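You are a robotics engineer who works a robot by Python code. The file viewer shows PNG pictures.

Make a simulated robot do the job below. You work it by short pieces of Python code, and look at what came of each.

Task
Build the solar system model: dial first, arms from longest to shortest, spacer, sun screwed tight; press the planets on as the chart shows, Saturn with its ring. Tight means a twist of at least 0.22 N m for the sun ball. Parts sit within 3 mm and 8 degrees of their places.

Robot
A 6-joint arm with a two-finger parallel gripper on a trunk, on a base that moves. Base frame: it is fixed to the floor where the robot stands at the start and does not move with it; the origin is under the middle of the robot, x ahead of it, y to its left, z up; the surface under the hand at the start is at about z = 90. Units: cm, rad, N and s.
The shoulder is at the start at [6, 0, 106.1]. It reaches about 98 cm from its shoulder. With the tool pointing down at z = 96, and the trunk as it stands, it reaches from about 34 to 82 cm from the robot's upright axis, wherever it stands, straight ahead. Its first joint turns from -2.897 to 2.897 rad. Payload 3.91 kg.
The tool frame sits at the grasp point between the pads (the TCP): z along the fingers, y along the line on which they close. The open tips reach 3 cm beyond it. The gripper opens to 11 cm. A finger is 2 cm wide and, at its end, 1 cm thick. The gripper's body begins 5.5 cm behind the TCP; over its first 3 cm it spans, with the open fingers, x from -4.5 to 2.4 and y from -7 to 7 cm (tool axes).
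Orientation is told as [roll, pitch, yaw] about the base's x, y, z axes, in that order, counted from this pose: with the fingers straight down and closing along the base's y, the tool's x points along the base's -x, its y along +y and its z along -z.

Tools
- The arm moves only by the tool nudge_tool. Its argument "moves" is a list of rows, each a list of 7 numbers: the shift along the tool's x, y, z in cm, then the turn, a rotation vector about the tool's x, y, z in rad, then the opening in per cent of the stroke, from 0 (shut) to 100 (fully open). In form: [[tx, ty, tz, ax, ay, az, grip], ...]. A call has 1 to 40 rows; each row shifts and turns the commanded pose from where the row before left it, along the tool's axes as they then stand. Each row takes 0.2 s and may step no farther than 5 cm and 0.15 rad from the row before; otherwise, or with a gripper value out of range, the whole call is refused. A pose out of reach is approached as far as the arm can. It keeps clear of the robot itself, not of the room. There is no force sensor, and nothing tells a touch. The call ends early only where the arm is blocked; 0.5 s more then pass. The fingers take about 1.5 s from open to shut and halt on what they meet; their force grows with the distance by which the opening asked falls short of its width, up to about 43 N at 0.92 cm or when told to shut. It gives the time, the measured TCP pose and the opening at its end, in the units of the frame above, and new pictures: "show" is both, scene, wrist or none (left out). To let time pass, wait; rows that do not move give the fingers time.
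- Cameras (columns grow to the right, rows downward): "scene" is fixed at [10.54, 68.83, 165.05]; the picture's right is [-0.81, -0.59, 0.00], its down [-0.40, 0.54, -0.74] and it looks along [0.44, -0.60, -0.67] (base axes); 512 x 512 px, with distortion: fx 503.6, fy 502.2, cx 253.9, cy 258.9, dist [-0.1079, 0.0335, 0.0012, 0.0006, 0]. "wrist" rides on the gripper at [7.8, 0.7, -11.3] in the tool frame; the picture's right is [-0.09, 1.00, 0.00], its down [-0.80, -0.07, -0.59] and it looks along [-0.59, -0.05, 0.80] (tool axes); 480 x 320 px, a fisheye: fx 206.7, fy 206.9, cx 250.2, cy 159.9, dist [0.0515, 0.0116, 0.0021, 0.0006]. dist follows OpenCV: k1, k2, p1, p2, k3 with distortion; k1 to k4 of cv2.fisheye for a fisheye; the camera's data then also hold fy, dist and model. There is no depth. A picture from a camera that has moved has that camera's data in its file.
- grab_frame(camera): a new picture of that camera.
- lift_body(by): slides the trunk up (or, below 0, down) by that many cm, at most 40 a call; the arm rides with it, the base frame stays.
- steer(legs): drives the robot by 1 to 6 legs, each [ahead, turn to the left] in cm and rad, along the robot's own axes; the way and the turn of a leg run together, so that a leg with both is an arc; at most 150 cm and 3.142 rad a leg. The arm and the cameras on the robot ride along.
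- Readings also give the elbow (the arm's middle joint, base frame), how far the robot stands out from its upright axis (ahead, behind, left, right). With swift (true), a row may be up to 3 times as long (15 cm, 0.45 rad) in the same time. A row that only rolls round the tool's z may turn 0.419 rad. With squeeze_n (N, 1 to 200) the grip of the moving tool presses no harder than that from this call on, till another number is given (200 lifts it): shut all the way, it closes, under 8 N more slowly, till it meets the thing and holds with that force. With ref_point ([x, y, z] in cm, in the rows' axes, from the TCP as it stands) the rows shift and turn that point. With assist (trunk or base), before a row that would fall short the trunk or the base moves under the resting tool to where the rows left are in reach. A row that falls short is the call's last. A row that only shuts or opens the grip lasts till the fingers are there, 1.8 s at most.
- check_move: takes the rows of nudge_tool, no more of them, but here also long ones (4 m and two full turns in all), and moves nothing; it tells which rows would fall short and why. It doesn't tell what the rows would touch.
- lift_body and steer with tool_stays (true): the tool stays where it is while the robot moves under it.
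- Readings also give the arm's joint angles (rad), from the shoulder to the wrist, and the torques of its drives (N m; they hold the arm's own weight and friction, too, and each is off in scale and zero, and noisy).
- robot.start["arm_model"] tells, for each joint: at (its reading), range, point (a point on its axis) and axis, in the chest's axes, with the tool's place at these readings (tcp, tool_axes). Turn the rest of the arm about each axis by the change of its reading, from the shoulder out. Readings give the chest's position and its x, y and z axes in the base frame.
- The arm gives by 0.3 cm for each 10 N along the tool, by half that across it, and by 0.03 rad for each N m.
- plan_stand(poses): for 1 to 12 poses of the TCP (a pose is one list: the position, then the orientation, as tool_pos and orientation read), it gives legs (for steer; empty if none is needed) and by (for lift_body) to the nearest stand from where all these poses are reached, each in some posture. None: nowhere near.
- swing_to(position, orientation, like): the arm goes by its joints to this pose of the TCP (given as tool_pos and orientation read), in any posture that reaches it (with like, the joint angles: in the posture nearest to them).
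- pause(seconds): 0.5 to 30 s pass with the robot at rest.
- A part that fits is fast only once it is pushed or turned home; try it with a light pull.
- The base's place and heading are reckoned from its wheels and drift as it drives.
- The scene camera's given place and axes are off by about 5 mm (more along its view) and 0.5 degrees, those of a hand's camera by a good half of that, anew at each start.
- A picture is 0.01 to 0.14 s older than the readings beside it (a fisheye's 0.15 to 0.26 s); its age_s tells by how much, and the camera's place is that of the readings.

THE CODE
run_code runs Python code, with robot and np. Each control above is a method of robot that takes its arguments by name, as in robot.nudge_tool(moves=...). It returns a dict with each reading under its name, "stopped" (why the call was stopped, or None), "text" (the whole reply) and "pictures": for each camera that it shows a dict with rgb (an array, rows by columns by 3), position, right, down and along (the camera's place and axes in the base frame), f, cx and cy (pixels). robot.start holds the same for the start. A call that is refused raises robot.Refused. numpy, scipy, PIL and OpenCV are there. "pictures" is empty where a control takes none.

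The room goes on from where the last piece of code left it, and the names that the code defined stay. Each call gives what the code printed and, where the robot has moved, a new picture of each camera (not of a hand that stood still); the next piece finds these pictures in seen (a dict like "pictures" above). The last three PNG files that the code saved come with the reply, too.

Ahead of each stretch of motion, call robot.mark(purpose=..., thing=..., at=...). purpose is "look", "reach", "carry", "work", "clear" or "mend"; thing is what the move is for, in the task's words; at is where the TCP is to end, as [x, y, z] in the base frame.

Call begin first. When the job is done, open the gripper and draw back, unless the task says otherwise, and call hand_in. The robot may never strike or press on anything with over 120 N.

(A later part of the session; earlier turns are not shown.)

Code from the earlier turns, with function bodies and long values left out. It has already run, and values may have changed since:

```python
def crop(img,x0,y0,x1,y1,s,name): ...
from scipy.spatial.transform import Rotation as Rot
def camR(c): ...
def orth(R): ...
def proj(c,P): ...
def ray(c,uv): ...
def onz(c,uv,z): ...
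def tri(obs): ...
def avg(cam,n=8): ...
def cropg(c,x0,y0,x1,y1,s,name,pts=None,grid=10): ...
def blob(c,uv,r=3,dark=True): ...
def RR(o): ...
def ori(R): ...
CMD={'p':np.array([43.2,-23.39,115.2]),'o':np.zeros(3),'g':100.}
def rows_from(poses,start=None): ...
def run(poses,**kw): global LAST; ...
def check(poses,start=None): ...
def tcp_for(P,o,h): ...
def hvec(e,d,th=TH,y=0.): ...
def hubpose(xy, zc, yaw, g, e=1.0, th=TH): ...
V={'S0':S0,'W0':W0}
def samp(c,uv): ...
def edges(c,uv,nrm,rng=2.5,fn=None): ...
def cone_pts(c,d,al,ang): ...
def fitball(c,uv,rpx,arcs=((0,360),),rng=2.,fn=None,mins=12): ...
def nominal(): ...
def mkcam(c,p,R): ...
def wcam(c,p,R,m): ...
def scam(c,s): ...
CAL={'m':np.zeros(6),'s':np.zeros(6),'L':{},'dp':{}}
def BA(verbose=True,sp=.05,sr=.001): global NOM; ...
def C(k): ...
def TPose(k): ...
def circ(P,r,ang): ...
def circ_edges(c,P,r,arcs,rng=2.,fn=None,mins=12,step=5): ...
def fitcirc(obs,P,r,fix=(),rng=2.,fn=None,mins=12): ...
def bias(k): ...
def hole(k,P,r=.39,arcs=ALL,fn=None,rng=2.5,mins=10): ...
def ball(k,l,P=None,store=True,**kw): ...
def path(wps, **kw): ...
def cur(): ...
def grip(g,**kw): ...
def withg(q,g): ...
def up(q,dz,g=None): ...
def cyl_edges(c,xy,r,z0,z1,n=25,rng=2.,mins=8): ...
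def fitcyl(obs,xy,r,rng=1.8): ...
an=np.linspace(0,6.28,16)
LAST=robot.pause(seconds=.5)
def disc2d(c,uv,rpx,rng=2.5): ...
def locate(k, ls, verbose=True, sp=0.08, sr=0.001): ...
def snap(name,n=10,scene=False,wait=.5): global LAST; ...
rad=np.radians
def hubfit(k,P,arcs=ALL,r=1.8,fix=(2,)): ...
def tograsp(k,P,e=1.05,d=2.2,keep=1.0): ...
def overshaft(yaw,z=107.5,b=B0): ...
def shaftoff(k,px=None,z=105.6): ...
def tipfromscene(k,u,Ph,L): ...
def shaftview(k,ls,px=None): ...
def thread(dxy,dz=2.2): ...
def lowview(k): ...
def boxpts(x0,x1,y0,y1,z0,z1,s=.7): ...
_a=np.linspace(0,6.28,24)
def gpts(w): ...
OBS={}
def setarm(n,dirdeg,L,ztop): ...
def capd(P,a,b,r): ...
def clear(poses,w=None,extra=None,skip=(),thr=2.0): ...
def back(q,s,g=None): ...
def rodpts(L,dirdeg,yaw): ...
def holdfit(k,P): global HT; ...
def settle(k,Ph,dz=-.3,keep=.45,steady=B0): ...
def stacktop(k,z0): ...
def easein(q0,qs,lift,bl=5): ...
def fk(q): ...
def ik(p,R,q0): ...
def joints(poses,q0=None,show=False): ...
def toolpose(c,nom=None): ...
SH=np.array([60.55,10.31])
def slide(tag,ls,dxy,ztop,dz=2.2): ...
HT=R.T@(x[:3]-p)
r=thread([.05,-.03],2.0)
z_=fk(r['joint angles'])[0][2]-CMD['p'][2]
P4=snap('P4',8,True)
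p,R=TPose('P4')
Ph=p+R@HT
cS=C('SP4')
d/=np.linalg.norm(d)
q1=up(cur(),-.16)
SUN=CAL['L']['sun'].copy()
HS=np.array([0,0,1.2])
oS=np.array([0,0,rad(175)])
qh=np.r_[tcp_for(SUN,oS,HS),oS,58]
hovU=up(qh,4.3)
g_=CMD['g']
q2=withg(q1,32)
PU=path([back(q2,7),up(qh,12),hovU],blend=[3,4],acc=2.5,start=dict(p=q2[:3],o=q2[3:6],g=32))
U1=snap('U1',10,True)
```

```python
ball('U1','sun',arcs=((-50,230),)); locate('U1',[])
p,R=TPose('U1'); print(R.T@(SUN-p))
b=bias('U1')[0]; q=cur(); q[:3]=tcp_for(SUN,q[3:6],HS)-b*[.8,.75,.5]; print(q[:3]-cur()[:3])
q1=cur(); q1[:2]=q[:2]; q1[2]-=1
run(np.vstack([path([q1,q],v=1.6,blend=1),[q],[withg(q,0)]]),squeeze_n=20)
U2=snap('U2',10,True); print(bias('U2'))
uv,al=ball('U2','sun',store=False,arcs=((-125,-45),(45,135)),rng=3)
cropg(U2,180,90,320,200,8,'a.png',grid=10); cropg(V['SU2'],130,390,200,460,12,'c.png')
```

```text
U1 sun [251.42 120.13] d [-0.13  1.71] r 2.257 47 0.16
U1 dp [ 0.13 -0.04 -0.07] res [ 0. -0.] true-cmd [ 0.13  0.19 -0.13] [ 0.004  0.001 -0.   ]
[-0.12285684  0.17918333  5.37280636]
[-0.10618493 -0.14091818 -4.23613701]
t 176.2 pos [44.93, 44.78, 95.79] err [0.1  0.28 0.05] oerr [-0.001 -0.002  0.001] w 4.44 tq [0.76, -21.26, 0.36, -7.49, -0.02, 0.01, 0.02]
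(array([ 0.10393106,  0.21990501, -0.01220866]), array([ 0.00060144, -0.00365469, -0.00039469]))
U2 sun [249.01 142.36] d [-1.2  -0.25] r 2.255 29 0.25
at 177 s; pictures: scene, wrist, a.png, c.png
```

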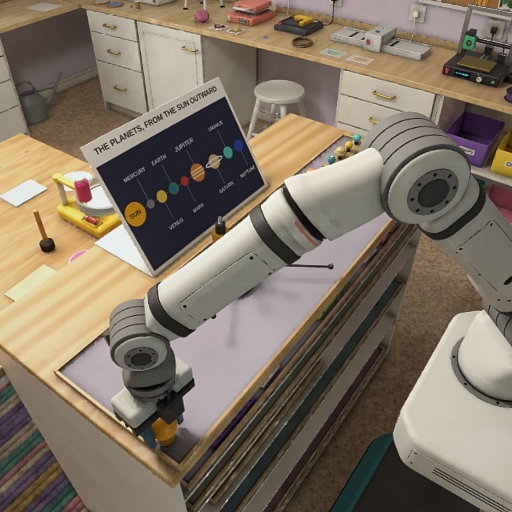

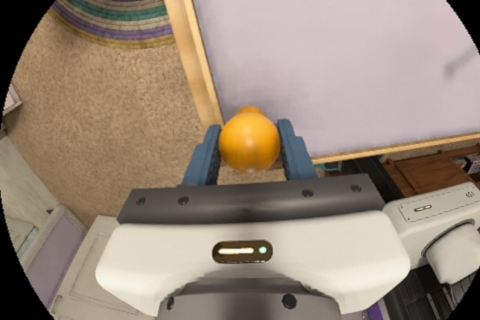

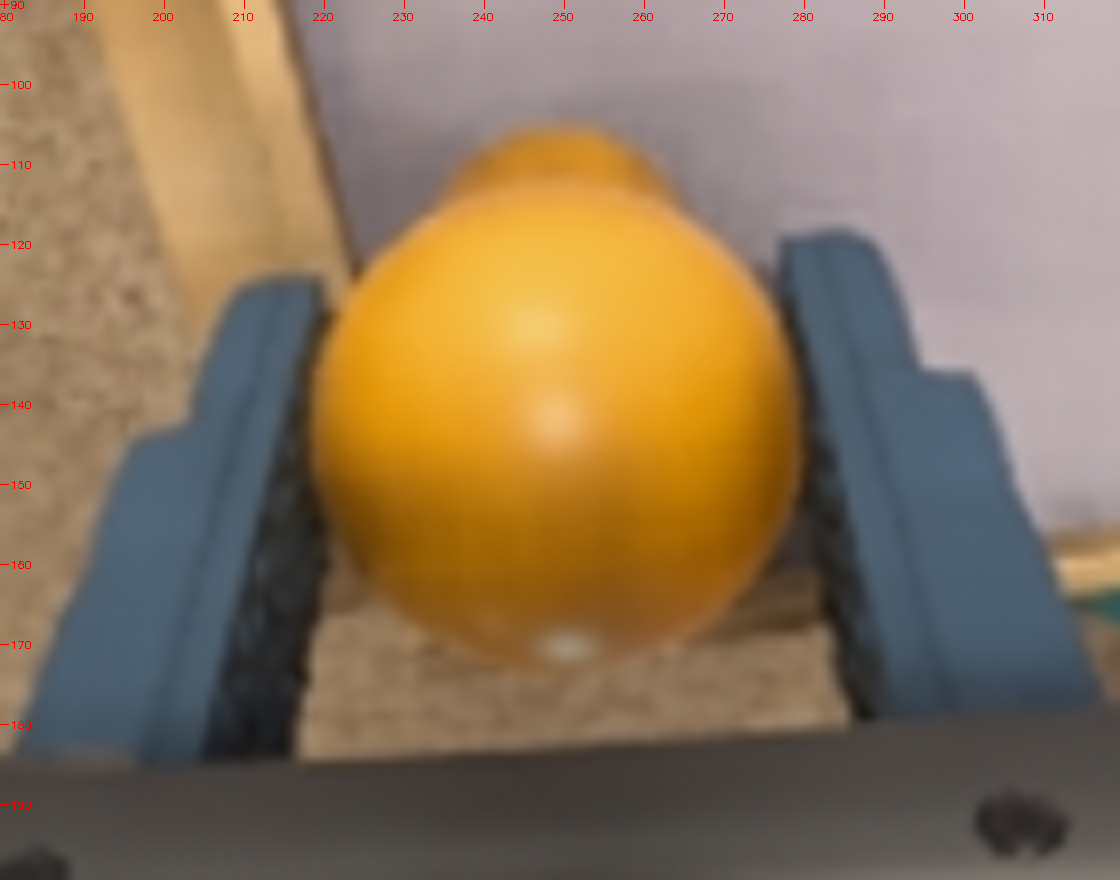

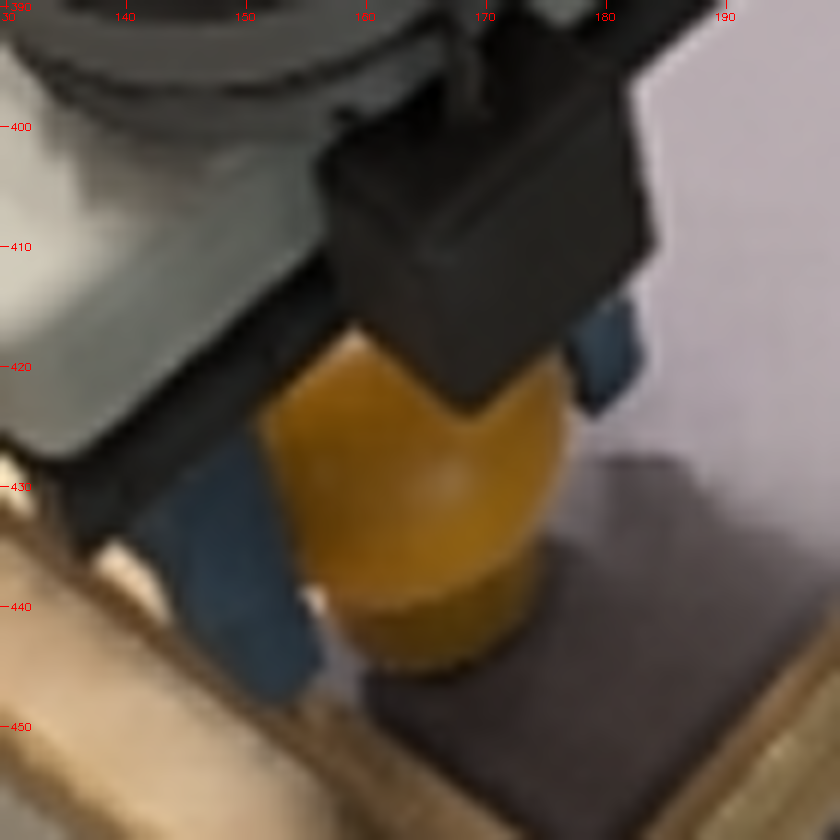

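```python
def toolcam(c): return wcam(c,np.zeros(3),np.eye(3),CAL['m'])
def ballintool(k,guess,R_,arcs,z=None,fn=None,mins=10):
    ct=toolcam(V[k]); d=np.linalg.norm(guess-ct['position']); uv,al,e,res=fitball(ct,proj(ct,guess)[0],R_/d*207,arcs=arcs,rng=2.5,fn=fn,mins=mins)
    r_=ray(ct,uv)[0]; byR=ct['position']+r_*R_/np.sin(al); print('uv',uv.round(2),'n',len(e),'res',round(res,2),'by radius',byR.round(2)); return uv,al,e,r_,ct
uv,al,e,r_,ct=ballintool('U2',HS,2.28,((-55,50),(130,235)))
p,R=TPose('U2'); c=C('U2'); Pb_=onz(c,uv,SUN[2])[0]; HS1=R.T@(Pb_-p); print('ball',Pb_.round(2),SUN.round(2),'in tool',HS1.round(2),'r',np.sin(al)*np.linalg.norm(Pb_-c['position']))
xn,E_,res=fitcirc([(c,((-60,50),))],Pb_-[0,0,3.87],1.4,fix=(2,),rng=2.5,mins=6); print('neck foot',xn.round(2),res)
xn,E_,res=fitcirc([(C('S0'),((80,210),)),(C('F2'),((-130,-20),)),(C('U1'),((-45,35),))],SUN-[0,0,3.87],1.4,fix=(0,1),rng=2.5,mins=6); print('neck foot',xn.round(2),res)
for k,u in (('W4',(165.2,153.8)),('S0',(219.4,217.6))):
    c=C(k); r_=ray(c,u)[0]; t=(SH-c['position'][:2])@r_[:2]/(r_[:2]@r_[:2]); print(k,(c['position']+t*r_).round(2))
```

```text
uv [249.13 143.22] n 36 res 0.13 by radius [ 0.   -0.    1.19]
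ball [44.9  44.73 94.48] [44.94 44.64 94.48] in tool [-0.03 -0.01  1.25] r 2.290545314438328
neck foot [44.87 44.73 90.61  1.46] 0.1
neck foot [44.94 44.64 90.57  1.44] 0.16
W4 [ 60.55  10.35 106.05]
S0 [ 60.58  10.34 105.74]
at 177 s; pictures: none, as the robot has not moved
```

```python
HS=np.array([-.02,0,1.22]); OBS.pop('sun')
oS=np.array([0,0,rad(175)])
def sunpose(z,yaw,xy=None,b=np.zeros(3)):
    o=np.array([0,0,yaw]); return np.r_[tcp_for([*(SH if xy is None else xy),z],o,HS)-b,o,0]
q0=cur(); qs=sunpose(113.4,rad(175),b=np.array([0,.15,0])); P=path([up(q0,17),up(qs,2.),qs],blend=[8,2],acc=2.5)
held=HS+np.array([[1.45*np.cos(a),1.45*np.sin(a),3.87] for a in _a]); clear(P,w=4.5,extra=held,thr=4); Q=joints(P)
robot.mark(purpose='carry',thing='sun',at=[60.55,10.3,110.9])
run(P)
U3=snap('U3',12,True); print(bias('U3')); c=C('U3')
pts=np.vstack([proj(c,circ([*SH,105.8],.38,an)),proj(c,circ([*SH,104.45],1,an)),proj(c,circ([*SH,102.45],1.8,np.linspace(0,6.28,30))),proj(c,circ([*SH,92.8],5,np.linspace(0,6.28,60)))])
cropg(U3,190,40,320,190,7,'a.png',pts); cropg(V['SU3'],190,160,260,250,11,'c.png')
```

```text
rows 16 {('finger', 'table'): (2.48, 0), ('held', 'shaft'): (3.83, 15), ('held', 'table'): (0.39, 0)}
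end [-0.18  0.39  0.    1.45  0.    1.29 -2.87] max step [0.07 0.04 0.   0.05 0.   0.09 0.07] min [-0.85  0.35  0.    1.41  0.    0.93 -2.87] max [-0.18  0.66  0.    1.56  0.    1.34 -2.2 ] err 0.0
t 180.3 pos [60.71, 10.51, 114.56] err [ 0.14  0.35 -0.06] oerr [ 0.001 -0.002  0.001] w 4.44 tq [0.18, -18.95, 0.43, -8.35, -0.05, 0.01, 0.03]
(array([0.18532326, 0.34951793, 0.0981398 ]), array([-0.00012185, -0.00353803,  0.00006857]))
at 181 s; pictures: scene, wrist, a.png, c.png
```

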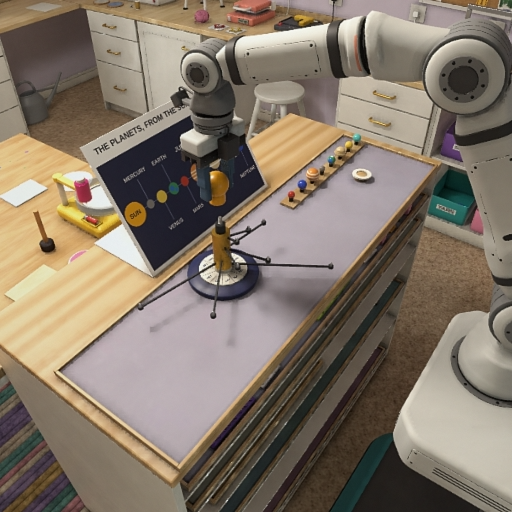

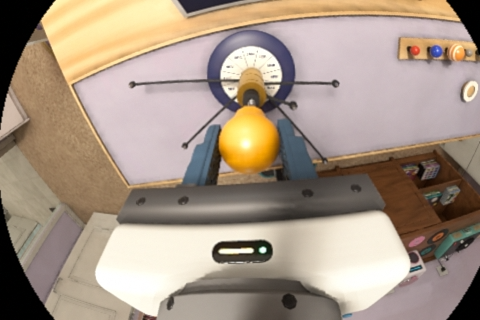

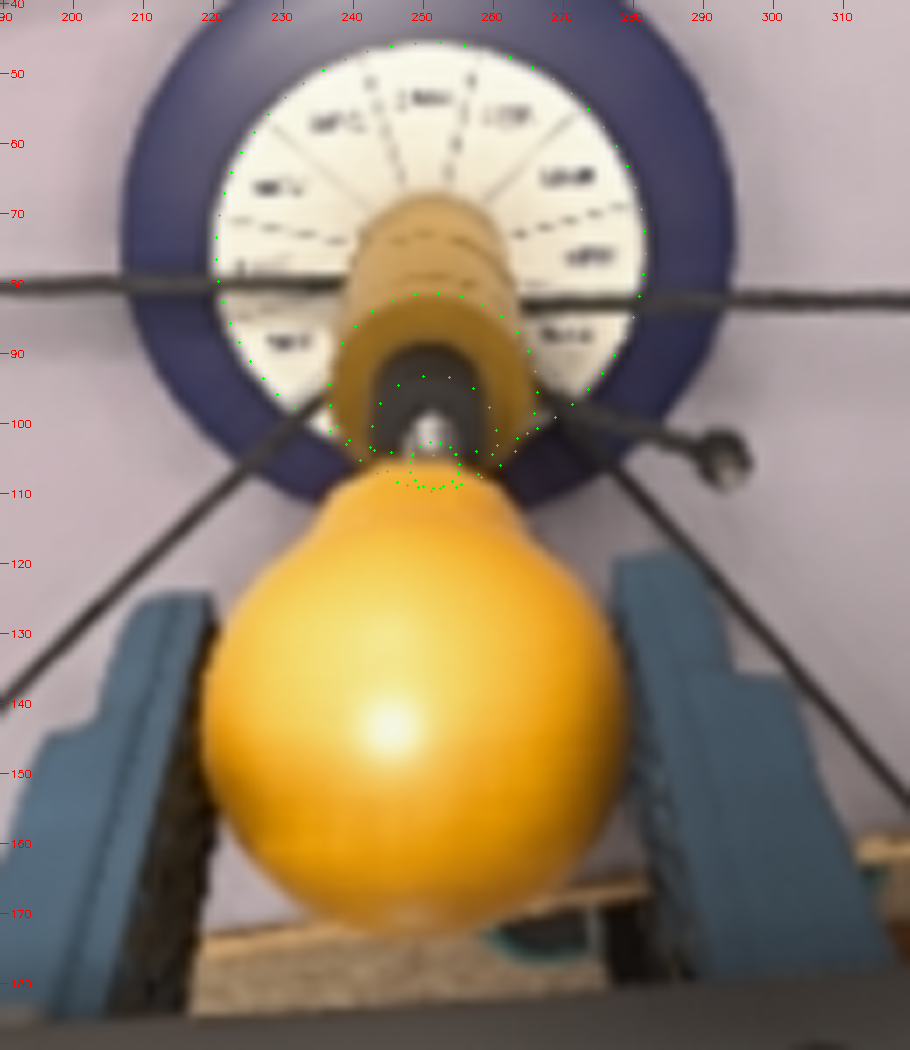

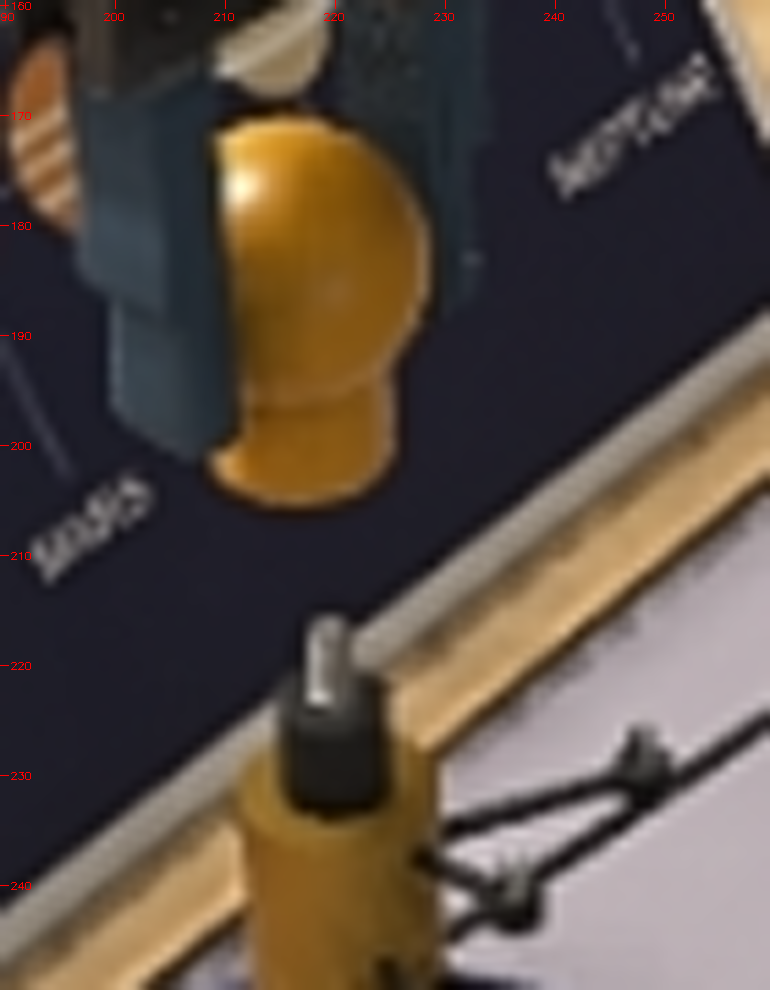

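```python
def sunview(k,ls=('mars','nep'),arcs=((-80,70),)):
    if ls: locate(k,list(ls))
    c=C(k); p,R=TPose(k)
    uv,al,e,r_,ct=ballintool(k,HS,2.29,((-55,35),(140,235)))
    hb=ct['position']+r_*(HS[2]-ct['position'][2])/r_[2]; Pb=p+R@hb
    xd,E_,res=fitcirc([(c,arcs)],[*SH,92.8],5,fix=(2,3),rng=2.5); print('ball',Pb.round(2),'in tool',hb.round(2),'off',(Pb[:2]-SH).round(2),'dial',xd.round(2),res)
    xn,E_,res=fitcirc([(c,((np.degrees(CMD['o'][2])+180-50,np.degrees(CMD['o'][2])+180+50),))],Pb-[0,0,3.87],1.46,fix=(2,3),rng=2.,mins=6); print('neck foot',xn.round(2),res,'rel. ball',(xn[:2]-Pb[:2]).round(2))
    if 'S'+k in V:
        cS=C('S'+k); xs,E_,res=fitcirc([(cS,((70,200),))],Pb-[0,0,3.87],1.46,fix=(2,3),rng=2.); print('neck foot (scene)',xs.round(2),res)
    return Pb,xn
Pb,xn=sunview('U3')
c=C('U3'); print('top hub',fitcirc([(c,((-80,80),))],[*SH,102.45],1.8,fix=(2,3),rng=1.5,mins=6)[::2],'spacer foot',fitcirc([(c,((-70,70),))],[*SH,102.45],1.,fix=(2,3),rng=1.5,mins=6)[::2])
cS=C('SU3'); print('spacer in scene',fitcyl([(cS,102.8,104.2)],SH,1.).round(2), 'shaft',fitcyl([(C('S0'),100,105)],SH,.37).round(2))
for nm,x_ in(('spacer',fitcyl([(cS,102.8,104.2)],SH,1.)),): print(nm,'lateral',((x_[:2]-SH)@[.76,.65]).round(2))
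```

```text
U3 mars [414.52  50.19] d [-0.48  0.29] r 0.869 59 0.07
U3 nep [435.5   50.97] d [-0.6   0.13] r 1.151 59 0.1
U3 dp [ 0.05 -0.05  0.05] res [-0.  -0.1  0.1  0.1] true-cmd [0.23 0.3  0.15] [ 0.    -0.003  0.   ]
uv [248.74 142.96] n 31 res 0.2 by radius [-0.07 -0.04  1.36]
ball [ 60.81  10.49 113.55] in tool [ 0.01 -0.03  1.22] off [0.26 0.18] dial [60.58 10.32 92.8   5.  ] 0.06
neck foot [ 60.81  10.48 109.68   1.46] 0.2 rel. ball [-0.01 -0.01]
neck foot (scene) [ 60.78  10.51 109.68   1.46] 0.06
top hub (array([ 60.53021516,  10.34152658, 102.45      ,   1.8       ]), 0.16) spacer foot (array([ 60.54015476,  10.36599109, 102.45      ,   1.        ]), 0.03)
Traceback (most recent call last):
  File "code92", line 14, in <module>
    cS=C('SU3'); print('spacer in scene',fitcyl([(cS,102.8,104.2)],SH,1.).round(2), 'shaft',fitcyl([(C('S0'),100,105)],SH,.37).round(2))
                                         ~~~~~~^^^^^^^^^^^^^^^^^^^^^^^^^^
  File "code18", line 25, in fitcyl
    o=least_squares(f,x,loss='cauchy',f_scale=.25); x=o.x
  File "code18", line 24, in f
    return np.concatenate(o)
           ~~~~~~~~~~~~~~^^^
ValueError: need at least one array to concatenate
at 181 s; pictures: none, as the robot has not moved
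```

```python
q=cur(); q[:3]+=[-.22,-.14,-3.45]; q1=q.copy(); q1[2]+=2.4
run(path([q1,q],v=1.2,blend=.8))
U4=snap('U4',10,True); print(LAST['joint torques']); Pb,xn=sunview('U4'); cropg(V['SU4'],190,170,260,250,11,'c.png')
```

```text
t 182.1 pos [60.41, 10.17, 111.23] err [0.06 0.15 0.06] oerr [-0.001 -0.002  0.001] w 4.44 tq [-0.42, -18.54, 0.26, -8.16, -0.05, 0.02, 0.06]
[0.06, -18.55, 0.52, -8.49, 0.01, 0.12, 0.02]
U4 mars [426.6  52.3] d [-0.27  0.54] r 0.88 60 0.08
U4 nep [448.93  53.28] d [0.17 0.29] r 1.127 60 0.14
U4 dp [ 0.06 -0.04 -0.03] res [ 0.2 -0.1 -0.2  0.1] true-cmd [0.12 0.13 0.06] [-0.    -0.004  0.   ]
uv [248.86 142.78] n 31 res 0.2 by radius [-0.03 -0.03  1.31]
ball [ 60.49  10.17 110.01] in tool [ 0.03 -0.02  1.22] off [-0.06 -0.14] dial [60.57 10.35 92.8   5.  ] 0.04
neck foot [ 60.47  10.16 106.14   1.46] 0.12 rel. ball [-0.02 -0.01]
neck foot (scene) [ 60.3   10.17 106.14   1.46] 0.31
at 183 s; pictures: scene, wrist, c.png
```

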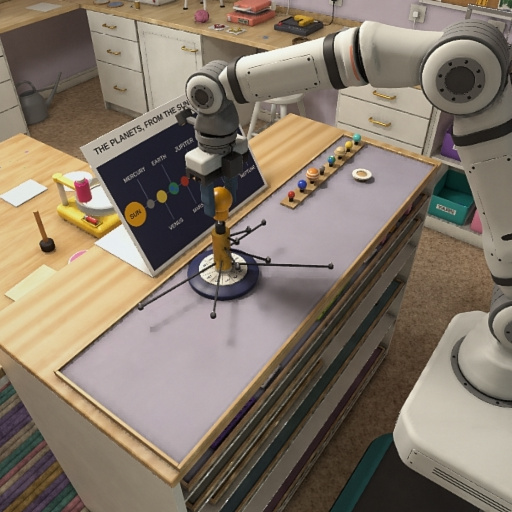

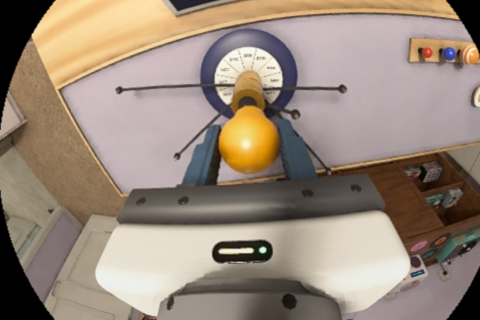

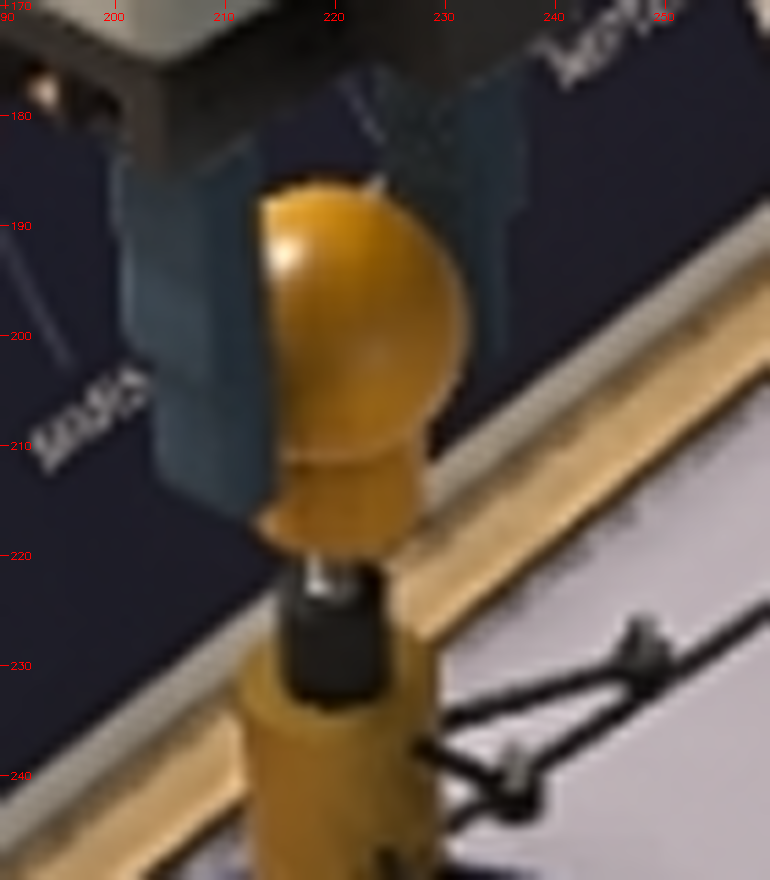

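```python
q=cur(); q[:3]+=[.09,.16,-.08]
run([q,q,up(q,-.25),up(q,-.5),up(q,-.62)])
U5=snap('U5',10,True); print(LAST['joint torques']); Pb,xn=sunview('U5'); cropg(V['SU5'],190,170,260,250,11,'c.png')
```

```text
t 184.0 pos [60.56, 10.43, 110.53] err [0.12 0.25 0.06] oerr [-0.001 -0.002  0.001] w 4.44 tq [-0.04, -18.16, 0.33, -8.27, 0.01, -0.12, 0.04]
[0.01, -18.5, 0.21, -8.41, 0.03, -0.01, 0.0]
U5 mars [430.47  54.15] d [-0.23  0.58] r 0.873 60 0.09
U5 nep [452.57  55.24] d [-0.04  0.44] r 1.132 58 0.11
U5 dp [ 0.07 -0.03 -0.01] res [ 0.1 -0.1 -0.1  0. ] true-cmd [ 0.17  0.15 -0.01] [ 0.    -0.003 -0.   ]
uv [248.84 142.72] n 31 res 0.16 by radius [-0.02 -0.03  1.3 ]
ball [ 60.64  10.35 109.24] in tool [ 0.03 -0.02  1.22] off [0.09 0.04] dial [60.58 10.32 92.8   5.  ] 0.04
neck foot [ 60.61  10.33 105.37   1.46] 0.13 rel. ball [-0.03 -0.01]
neck foot (scene) [ 60.58  10.39 105.37   1.46] 0.23
at 185 s; pictures: scene, wrist, c.png
```

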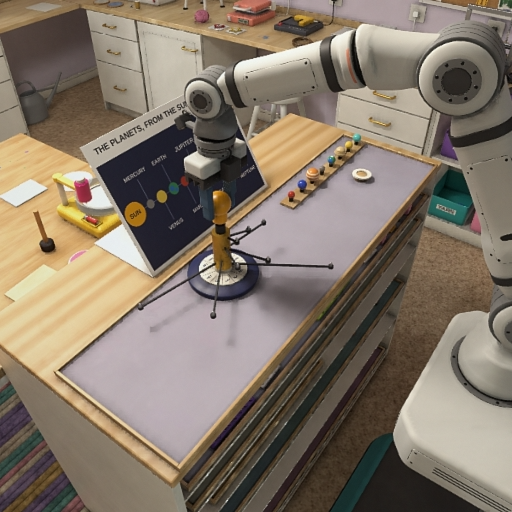

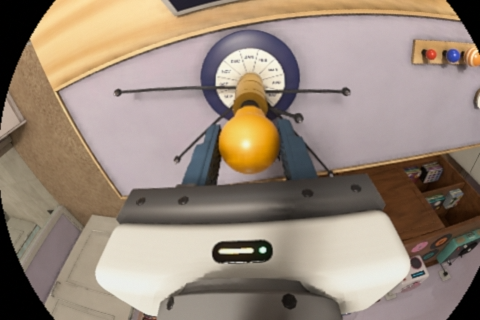

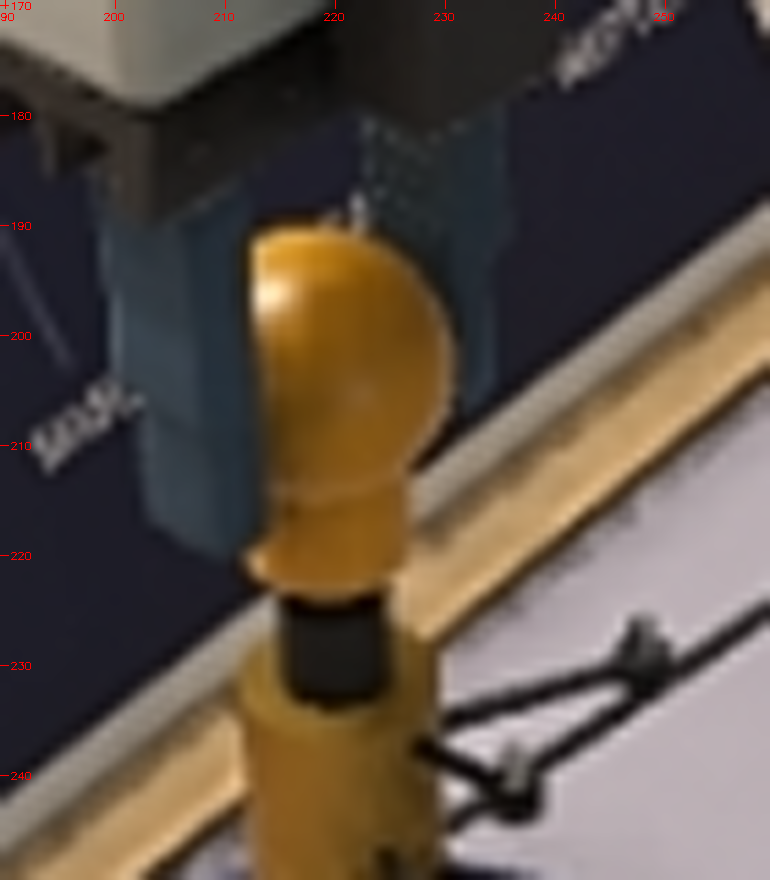

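```python
def zstate(r=None):
    r=r or LAST; z=(fk(r['joint angles'])[0][2]*1.4+r['tool_pos'][2])/2.4; return round(float(z),2),round(float(z-CMD['p'][2]),2),r['joint torques'][1],r['joint torques'][6]
print(zstate())
for i in range(3):
    q=up(cur(),-.27); q[0]-=.015; run([q,q]); s=zstate(); print(s)
    if s[1]>.14 or s[2]>-16.8: break
U6=snap('U6',10,True); print(zstate()); Pb,xn=sunview('U6'); cropg(V['SU6'],190,170,260,250,11,'c.png')
```

```text
(110.47, 0.0, -18.5, 0.0)
t 185.2 pos [60.58, 10.36, 110.12] err [ 0.16  0.18 -0.08] oerr [-0.003 -0.002  0.001] w 4.44 tq [-0.21, -18.2, 0.47, -8.63, -0.22, 0.1, 0.04]
(110.16, -0.04, -18.2, 0.04)
t 185.8 pos [60.62, 10.32, 110.12] err [0.21 0.14 0.19] oerr [-0.001 -0.002  0.001] w 4.44 tq [-0.39, -17.29, 0.33, -7.38, -0.22, -0.1, 0.07]
(110.09, 0.16, -17.29, 0.07)
(110.05, 0.12, -17.32, 0.02)
U6 mars [432.31  54.46] d [-0.22  0.42] r 0.862 57 0.06
U6 nep [454.69  55.59] d [0.17 0.27] r 1.131 58 0.16
U6 dp [ 0.05 -0.04 -0.03] res [ 0.2 -0.1 -0.2  0.1] true-cmd [0.15 0.11 0.1 ] [-0.001 -0.003 -0.   ]
uv [248.67 142.54] n 31 res 0.22 by radius [-0.05 -0.04  1.38]
ball [ 60.61  10.32 108.81] in tool [ 0.05 -0.03  1.22] off [0.06 0.01] dial [60.56 10.34 92.8   5.  ] 0.05
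neck foot [ 60.57  10.3  104.94   1.46] 0.21 rel. ball [-0.04 -0.01]
neck foot (scene) [ 60.56  10.34 104.94   1.46] 0.15
at 186 s; pictures: scene, wrist, c.png
```

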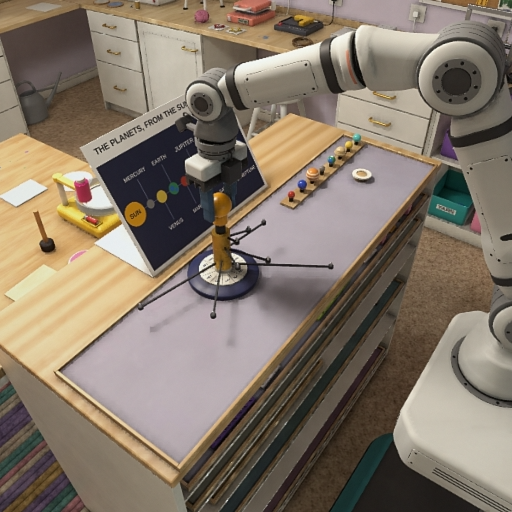

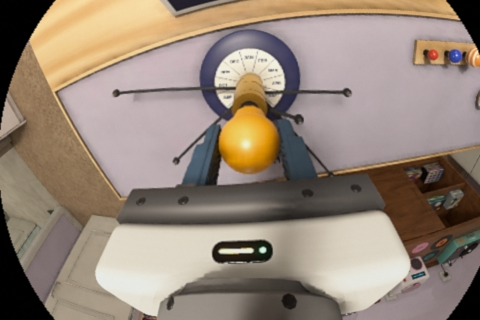

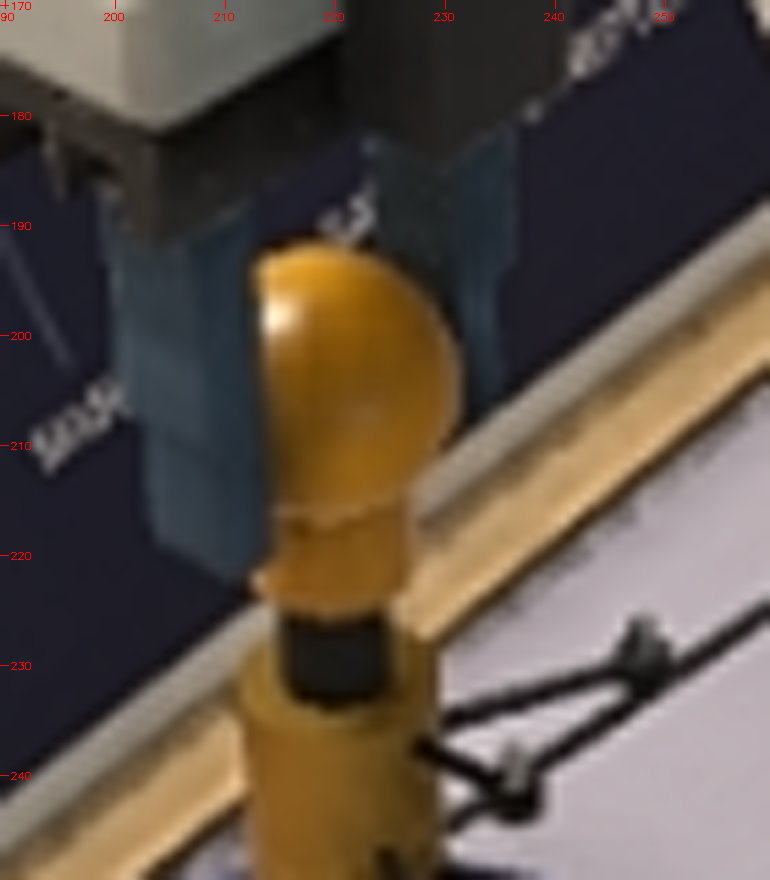

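```python
def roll(a,step=.3,g=None,dz=0,**kw):
    q=cur(); ps=[]
    if g is not None: q[6]=g
    if dz:
        q=q.copy(); q[2]+=dz; s=np.sign(a)*min(abs(a),.12); q[5]+=s; a-=s; ps.append(q.copy())
    n=int(np.ceil(abs(a)/step))+(1 if abs(a)>1 else 0)
    if n:
        w=np.ones(n)
        if n>3: w[0]=w[-1]=.5
        for s in w/w.sum()*a: q=q.copy(); q[5]+=s; ps.append(q)
    rows=rows_from(ps)
    for r_ in rows:
        for j in range(5):
            if abs(r_[j])<1e-9: r_[j]=0.
    r=robot.nudge_tool(moves=rows,**kw); CMD['p']=ps[-1][:3].copy(); CMD['o']=ps[-1][3:6].copy(); CMD['g']=ps[-1][6]
    global LAST; LAST=r
    print('t',r['clock'],'stopped',r['stopped'],'j7',r['joint angles'][6],'yaw err',round(float((r['orientation'][2]-CMD['o'][2]+np.pi)%(2*np.pi)-np.pi),3),'z,dz,t2,t7',zstate(),'xy',(fk(r['joint angles'])[0]-CMD['p'])[:2].round(2),'w',r['width'],'tq',r['joint torques']); return r
robot.mark(purpose='work',thing='sun',at=[60.55,10.3,109.6])
roll(-1.5,.25,dz=-.05,squeeze_n=10)
```

```text
t 188.3 stopped None j7 -1.367 yaw err 0.003 z,dz,t2,t7 (110.01, 0.13, -17.66, 0.02) xy [0.11 0.25] w 4.48 tq [-1.25, -17.66, 0.23, -7.76, 0.42, 0.37, 0.02]
at 188 s; pictures: scene, wrist
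```

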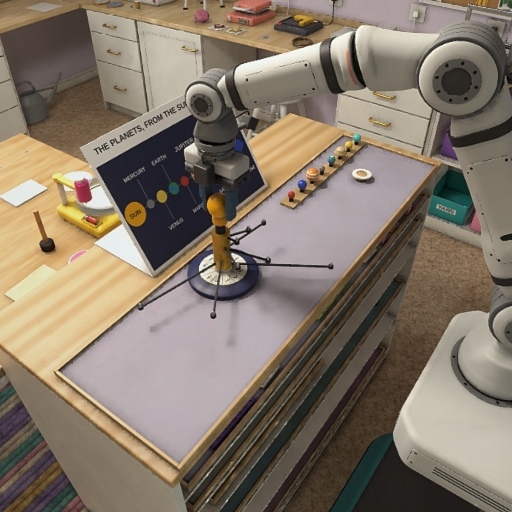

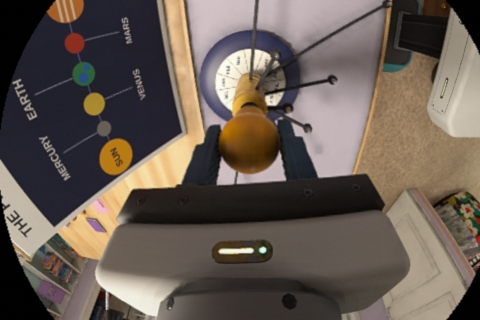

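```python
def sunz(c=None,z0=104.9):
    c=c or avg('scene',6); cS=C(c)
    x,E_,res=fitcirc([(cS,((95,165),))],[*SH,z0],1.46,fix=(0,1,3),rng=2.,fn=lambda I:I[...,0]); print('neck foot z',x[2].round(3),res,len(E_[0])); return x[2],c
sunz(V['SU5'],105.3);sunz(V['SU6']);sunz()
q=cur(); q[1]-=.03; CMD_=None
roll(-2.6,.3,dz=-.06); z,c=sunz(); cropg(c,190,170,260,250,11,'c.png')
```

```text
neck foot z 105.337 0.16 14
neck foot z 104.934 0.1 14
neck foot z 104.895 0.07 14
t 190.9 stopped None j7 1.239 yaw err -0.001 z,dz,t2,t7 (109.94, 0.12, -17.36, 0.06) xy [0.06 0.13] w 4.48 tq [-2.6, -17.36, 0.41, -5.27, 1.12, 1.22, 0.06]
neck foot z 104.85 0.05 14
at 191 s; pictures: scene, wrist, c.png
```

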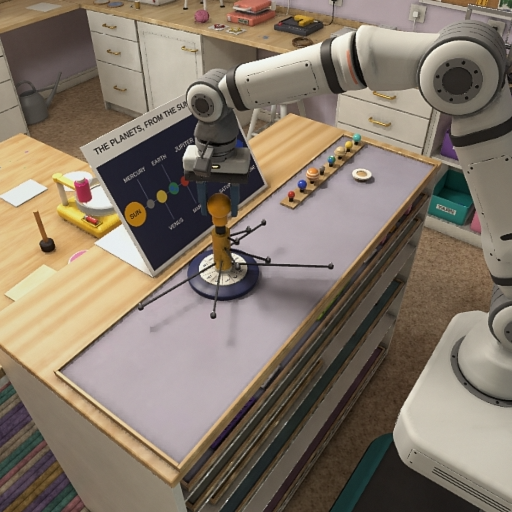

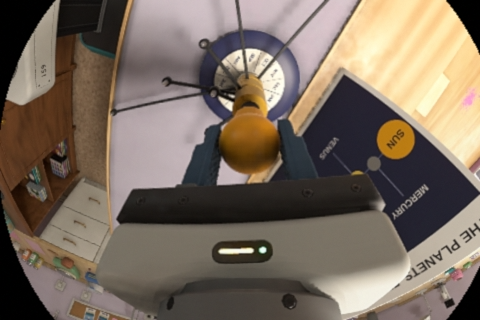

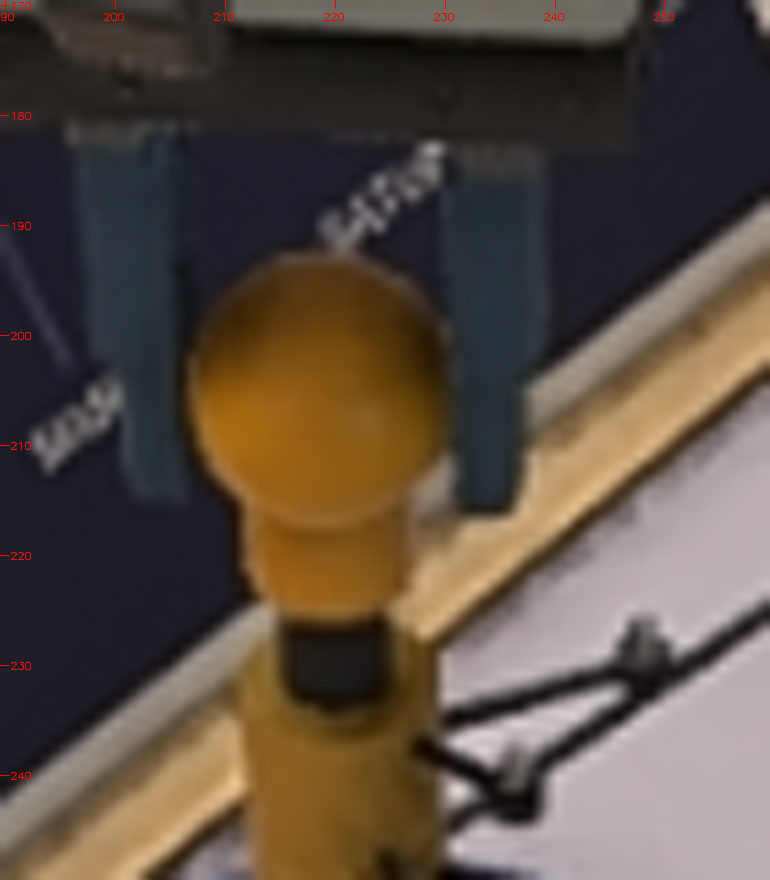

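```python
def jac(q):
    J=np.zeros((6,7)); p0,R_=fk(q)
    for i in (0,1,3,4,5,6):
        d=np.array(q,float); d[i]+=1e-5; p1,R1=fk(d); J[:3,i]=(p1-p0)/1e-5/100; J[3:,i]=Rot.from_matrix(R1@R_.T).as_rotvec()/1e-5
    return J
def force(tq,q,base,off=(0,0,-1.2)):
    J=jac(q); o=np.array(off)/100; Jp=J[:3]+np.cross(J[3:].T,o).T; idx=[0,1,3,4,5]; w=1/np.array([.45,.6,.35,.1,.1])
    f,*_=np.linalg.lstsq(Jp[:,idx].T*w[:,None],(np.array(tq)-base)[idx]*w,rcond=None); return f.round(1),((np.array(tq)-base)[idx]-Jp[:,idx].T@f).round(2)
BASEQ=np.array([0,-18.45,.35,-8.35,0,.03,.03])
for tq in ([-0.39,-17.29,0.33,-7.38,-0.22,-0.1,0.07],[-1.25,-17.66,0.23,-7.76,0.42,0.37,0.02],LAST['joint torques']): print(force(tq,LAST['joint angles'],BASEQ))
U7=snap('U7',8,wait=0); locate('U7',['cmer','cven']) if False else None
uv,al,e,r_,ct=ballintool('U7',HS,2.29,((-55,35),(140,235))); print(ct['position']+r_*(HS[2]-ct['position'][2])/r_[2], TPose('U7')[0], ori(TPose('U7')[1]))
```

```text
(array([ 0.6, -0.5, -2.7]), array([-0.73, -0.34,  0.18, -0.1 , -0.02]))
(array([-1.8,  1.8, -0.9]), array([-0.06,  0.35, -0.19, -0.01,  0.02]))
(array([-6.5,  4.2, -3. ]), array([ 0.36, -0.4 ,  0.21,  0.05, -0.03]))
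uv [249.16 143.05] n 27 res 0.18 by radius [-0.03 -0.01  1.27]
[ 0.00170428 -0.00217874  1.22      ] [ 60.5438903   10.32766857 109.91483382] [ 0.00579889 -0.00487046 -1.04929632]
at 191 s; pictures: none, as the robot has not moved
```

```python
def stroke(a,shift=(0,0,0),step=.3,pre=None):
    # one flowing call: optional open / wind back / close, then turn by a with the feed in the first and middle rows
    q=cur(); ps=[]
    if pre:
        q=withg(q,53); ps.append(q); n=int(np.ceil(pre/.4))+1; w=np.ones(n); w[0]=w[-1]=.5
        for s in w/w.sum()*pre: q=q.copy(); q[5]+=s; ps.append(q)
        q=withg(q,0); ps.append(q)
    q=q.copy(); q[:3]+=shift; q[5]-=.13; ps.append(q); a-=.13
    n=int(np.ceil(a/step+.5)); w=np.ones(n); w[-1]=.5
    for s in w/w.sum()*a: q=q.copy(); q[5]-=s; ps.append(q)
    rows=[[0. if abs(x)<1e-9 else x for x in r_] for r_ in rows_from(ps)]
    r=robot.nudge_tool(moves=rows); CMD['p']=ps[-1][:3].copy(); CMD['o']=ps[-1][3:6].copy(); CMD['g']=ps[-1][6]
    global LAST; LAST=r
    print('t',r['clock'],'stopped',r['stopped'],'j7',r['joint angles'][6],'yaw err',round(float((r['orientation'][2]-CMD['o'][2]+np.pi)%(2*np.pi)-np.pi),3),'z,dz,t2,t7',zstate(),'w',r['width'],'f',force(r['joint torques'],r['joint angles'],BASEQ)[0]); return r
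stroke(1.62,(.07,-.04,-.02)); sunz()
stroke(5.72,(0,0,-.09),pre=5.72); z,c=sunz(); cropg(c,170,170,290,290,8,'c.png')
```

```text
t 192.6 stopped None j7 2.854 yaw err -0.0 z,dz,t2,t7 (109.97, 0.17, -18.3, 0.0) w 4.48 f [-2.3 -1.  -0.9]
neck foot z 104.816 0.07 14
t 202.8 stopped None j7 2.859 yaw err -0.005 z,dz,t2,t7 (109.71, 0.0, -17.81, 0.04) w 4.47 f [-1.8  2.2 -0.4]
neck foot z 104.701 0.07 14
at 203 s; pictures: scene, wrist, c.png
```

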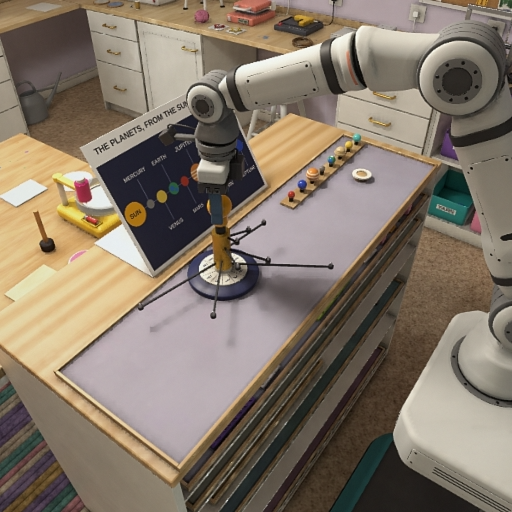

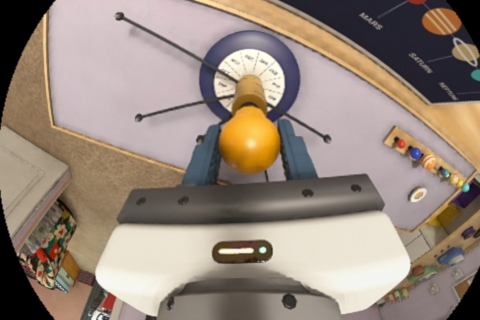

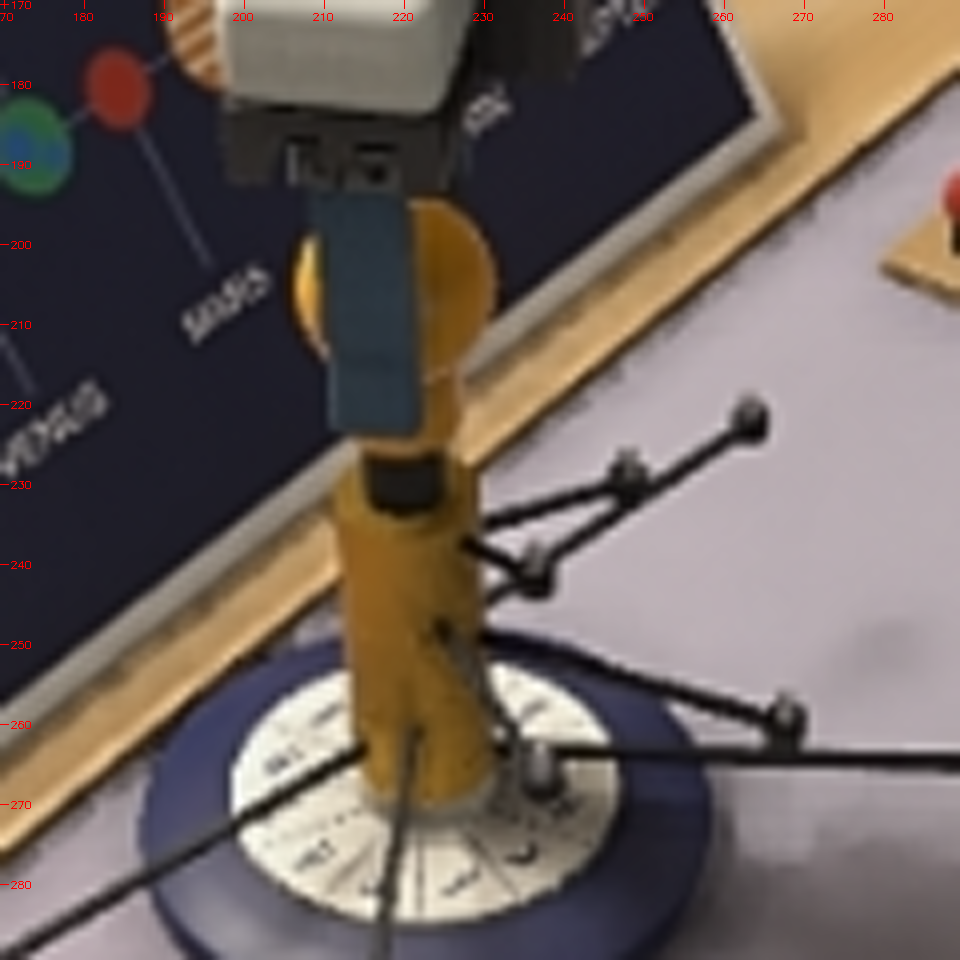

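```python
_nt=robot.nudge_tool
def stroke(a,shift=(0,0,0),step=.3,pre=None,**kw):
    q=cur(); ps=[]
    if pre:
        q=withg(q,53); ps.append(q); n=int(np.ceil(pre/.4))+1; w=np.ones(n); w[0]=w[-1]=.5
        for s in w/w.sum()*pre: q=q.copy(); q[5]+=s; ps.append(q)
        q=withg(q,0); ps.append(q)
    s0=min(.13,a,step); q=q.copy(); q[:3]+=shift; q[5]-=s0; ps.append(q); a-=s0
    if a>1e-6:
        n=int(np.ceil(a/step+.5)); w=np.ones(n); w[-1]=.5
        for s in w/w.sum()*a: q=q.copy(); q[5]-=s; ps.append(q)
    rows=[[0. if abs(x)<1e-9 else x for x in r_] for r_ in rows_from(ps)]
    r=robot.nudge_tool(moves=rows,**kw); CMD['p']=ps[-1][:3].copy(); CMD['o']=ps[-1][3:6].copy(); CMD['g']=ps[-1][6]
    global LAST; LAST=r
    print('t',r['clock'],'stopped',r['stopped'],'j7',r['joint angles'][6],'yaw err',round(float((r['orientation'][2]-CMD['o'][2]+np.pi)%(2*np.pi)-np.pi),3),'z,dz,t2,t7',zstate(),'w',r['width'],'f',force(r['joint torques'],r['joint angles'],BASEQ)[0]); return r
r=stroke(3.4,(0.02,-.02,-.06),pre=5.72,squeeze_n=8); sunz(z0=104.65)
if abs(r['joint torques'][6])<.13:
    r=stroke(2.32,(0,0,-.04)); z,c=sunz(z0=104.6)
```

```text
t 211.4 stopped None j7 0.532 yaw err 0.001 z,dz,t2,t7 (109.7, 0.05, -18.53, -0.04) w 4.47 f [-3.7  0.5 -1.2]
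neck foot z 104.674 0.09 14
t 213.5 stopped None j7 2.854 yaw err 0.003 z,dz,t2,t7 (109.62, 0.01, -17.82, 0.05) w 4.47 f [ 2.1  1.7 -0.5]
neck foot z 104.598 0.07 14
at 214 s; pictures: scene, wrist
```

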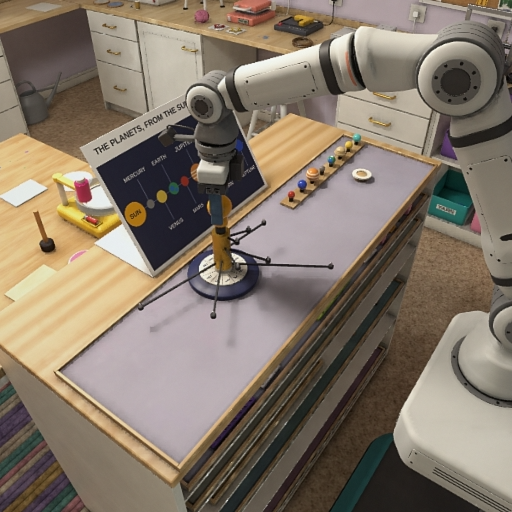

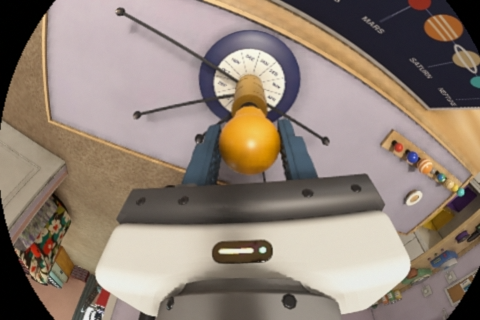

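```python
r=stroke(1.9,(0.0,-.02,-.03),pre=5.72); sunz(z0=104.55)
for a in(1.28,1.27,1.27):
    if abs(r['joint torques'][6])>.13: break
    r=stroke(a,(0,0,-.025)); z,c=sunz(z0=104.5)
```

```text
t 220.7 stopped None j7 -0.967 yaw err -0.001 z,dz,t2,t7 (109.51, -0.07, -19.33, 0.06) w 4.49 f [-0.5 -3.4  1.1]
neck foot z 104.552 0.05 14
t 222.5 stopped None j7 0.316 yaw err -0.004 z,dz,t2,t7 (109.5, -0.06, -19.46, 0.03) w 4.49 f [-2.3 -1.8  1.8]
neck foot z 104.54 0.13 14
t 224.0 stopped None j7 1.587 yaw err -0.001 z,dz,t2,t7 (109.49, -0.04, -18.8, 0.03) w 4.49 f [-1.3  2.2 -0.4]
neck foot z 104.489 0.12 14
t 225.9 stopped None j7 2.848 yaw err 0.001 z,dz,t2,t7 (109.44, -0.07, -19.57, -0.07) w 4.49 f [ 0.4 -0.2  2.2]
neck foot z 104.461 0.06 14
at 226 s; pictures: scene, wrist
```

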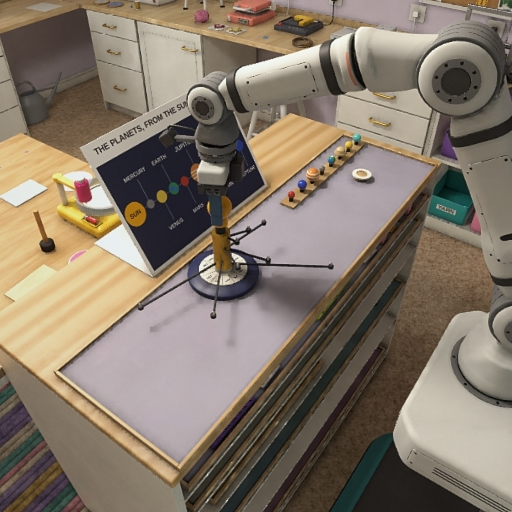

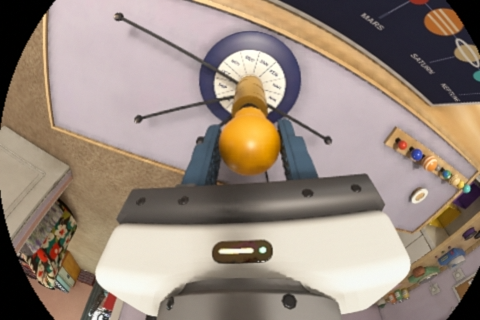

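```python
r=stroke(.8,(0.0,0,-.07),pre=5.72,step=.25); sunz(z0=104.45)
for i in range(6):
    if abs(r['joint torques'][6]-.03)>.11: break
    r=stroke(.7,(0,0,-.015),step=.25); z,c=sunz(z0=104.4)
```

```text
t 232.7 stopped None j7 -2.065 yaw err -0.002 z,dz,t2,t7 (109.46, 0.03, -18.95, 0.05) w 4.5 f [-2.2 -1.6  1.3]
neck foot z 104.468 0.09 14
t 233.9 stopped None j7 -1.365 yaw err 0.001 z,dz,t2,t7 (109.49, 0.07, -17.16, 0.06) w 4.5 f [-2.4 -1.4 -2. ]
neck foot z 104.462 0.12 14
t 235.0 stopped None j7 -0.67 yaw err 0.003 z,dz,t2,t7 (109.48, 0.07, -18.55, 0.08) w 4.5 f [-4.2 -2.5 -0.8]
neck foot z 104.442 0.08 14
t 236.3 stopped None j7 0.03 yaw err 0.003 z,dz,t2,t7 (109.5, 0.11, -18.4, 0.17) w 4.5 f [-3.7  0.6 -1. ]
neck foot z 104.43 0.1 14
at 236 s; pictures: scene, wrist
```

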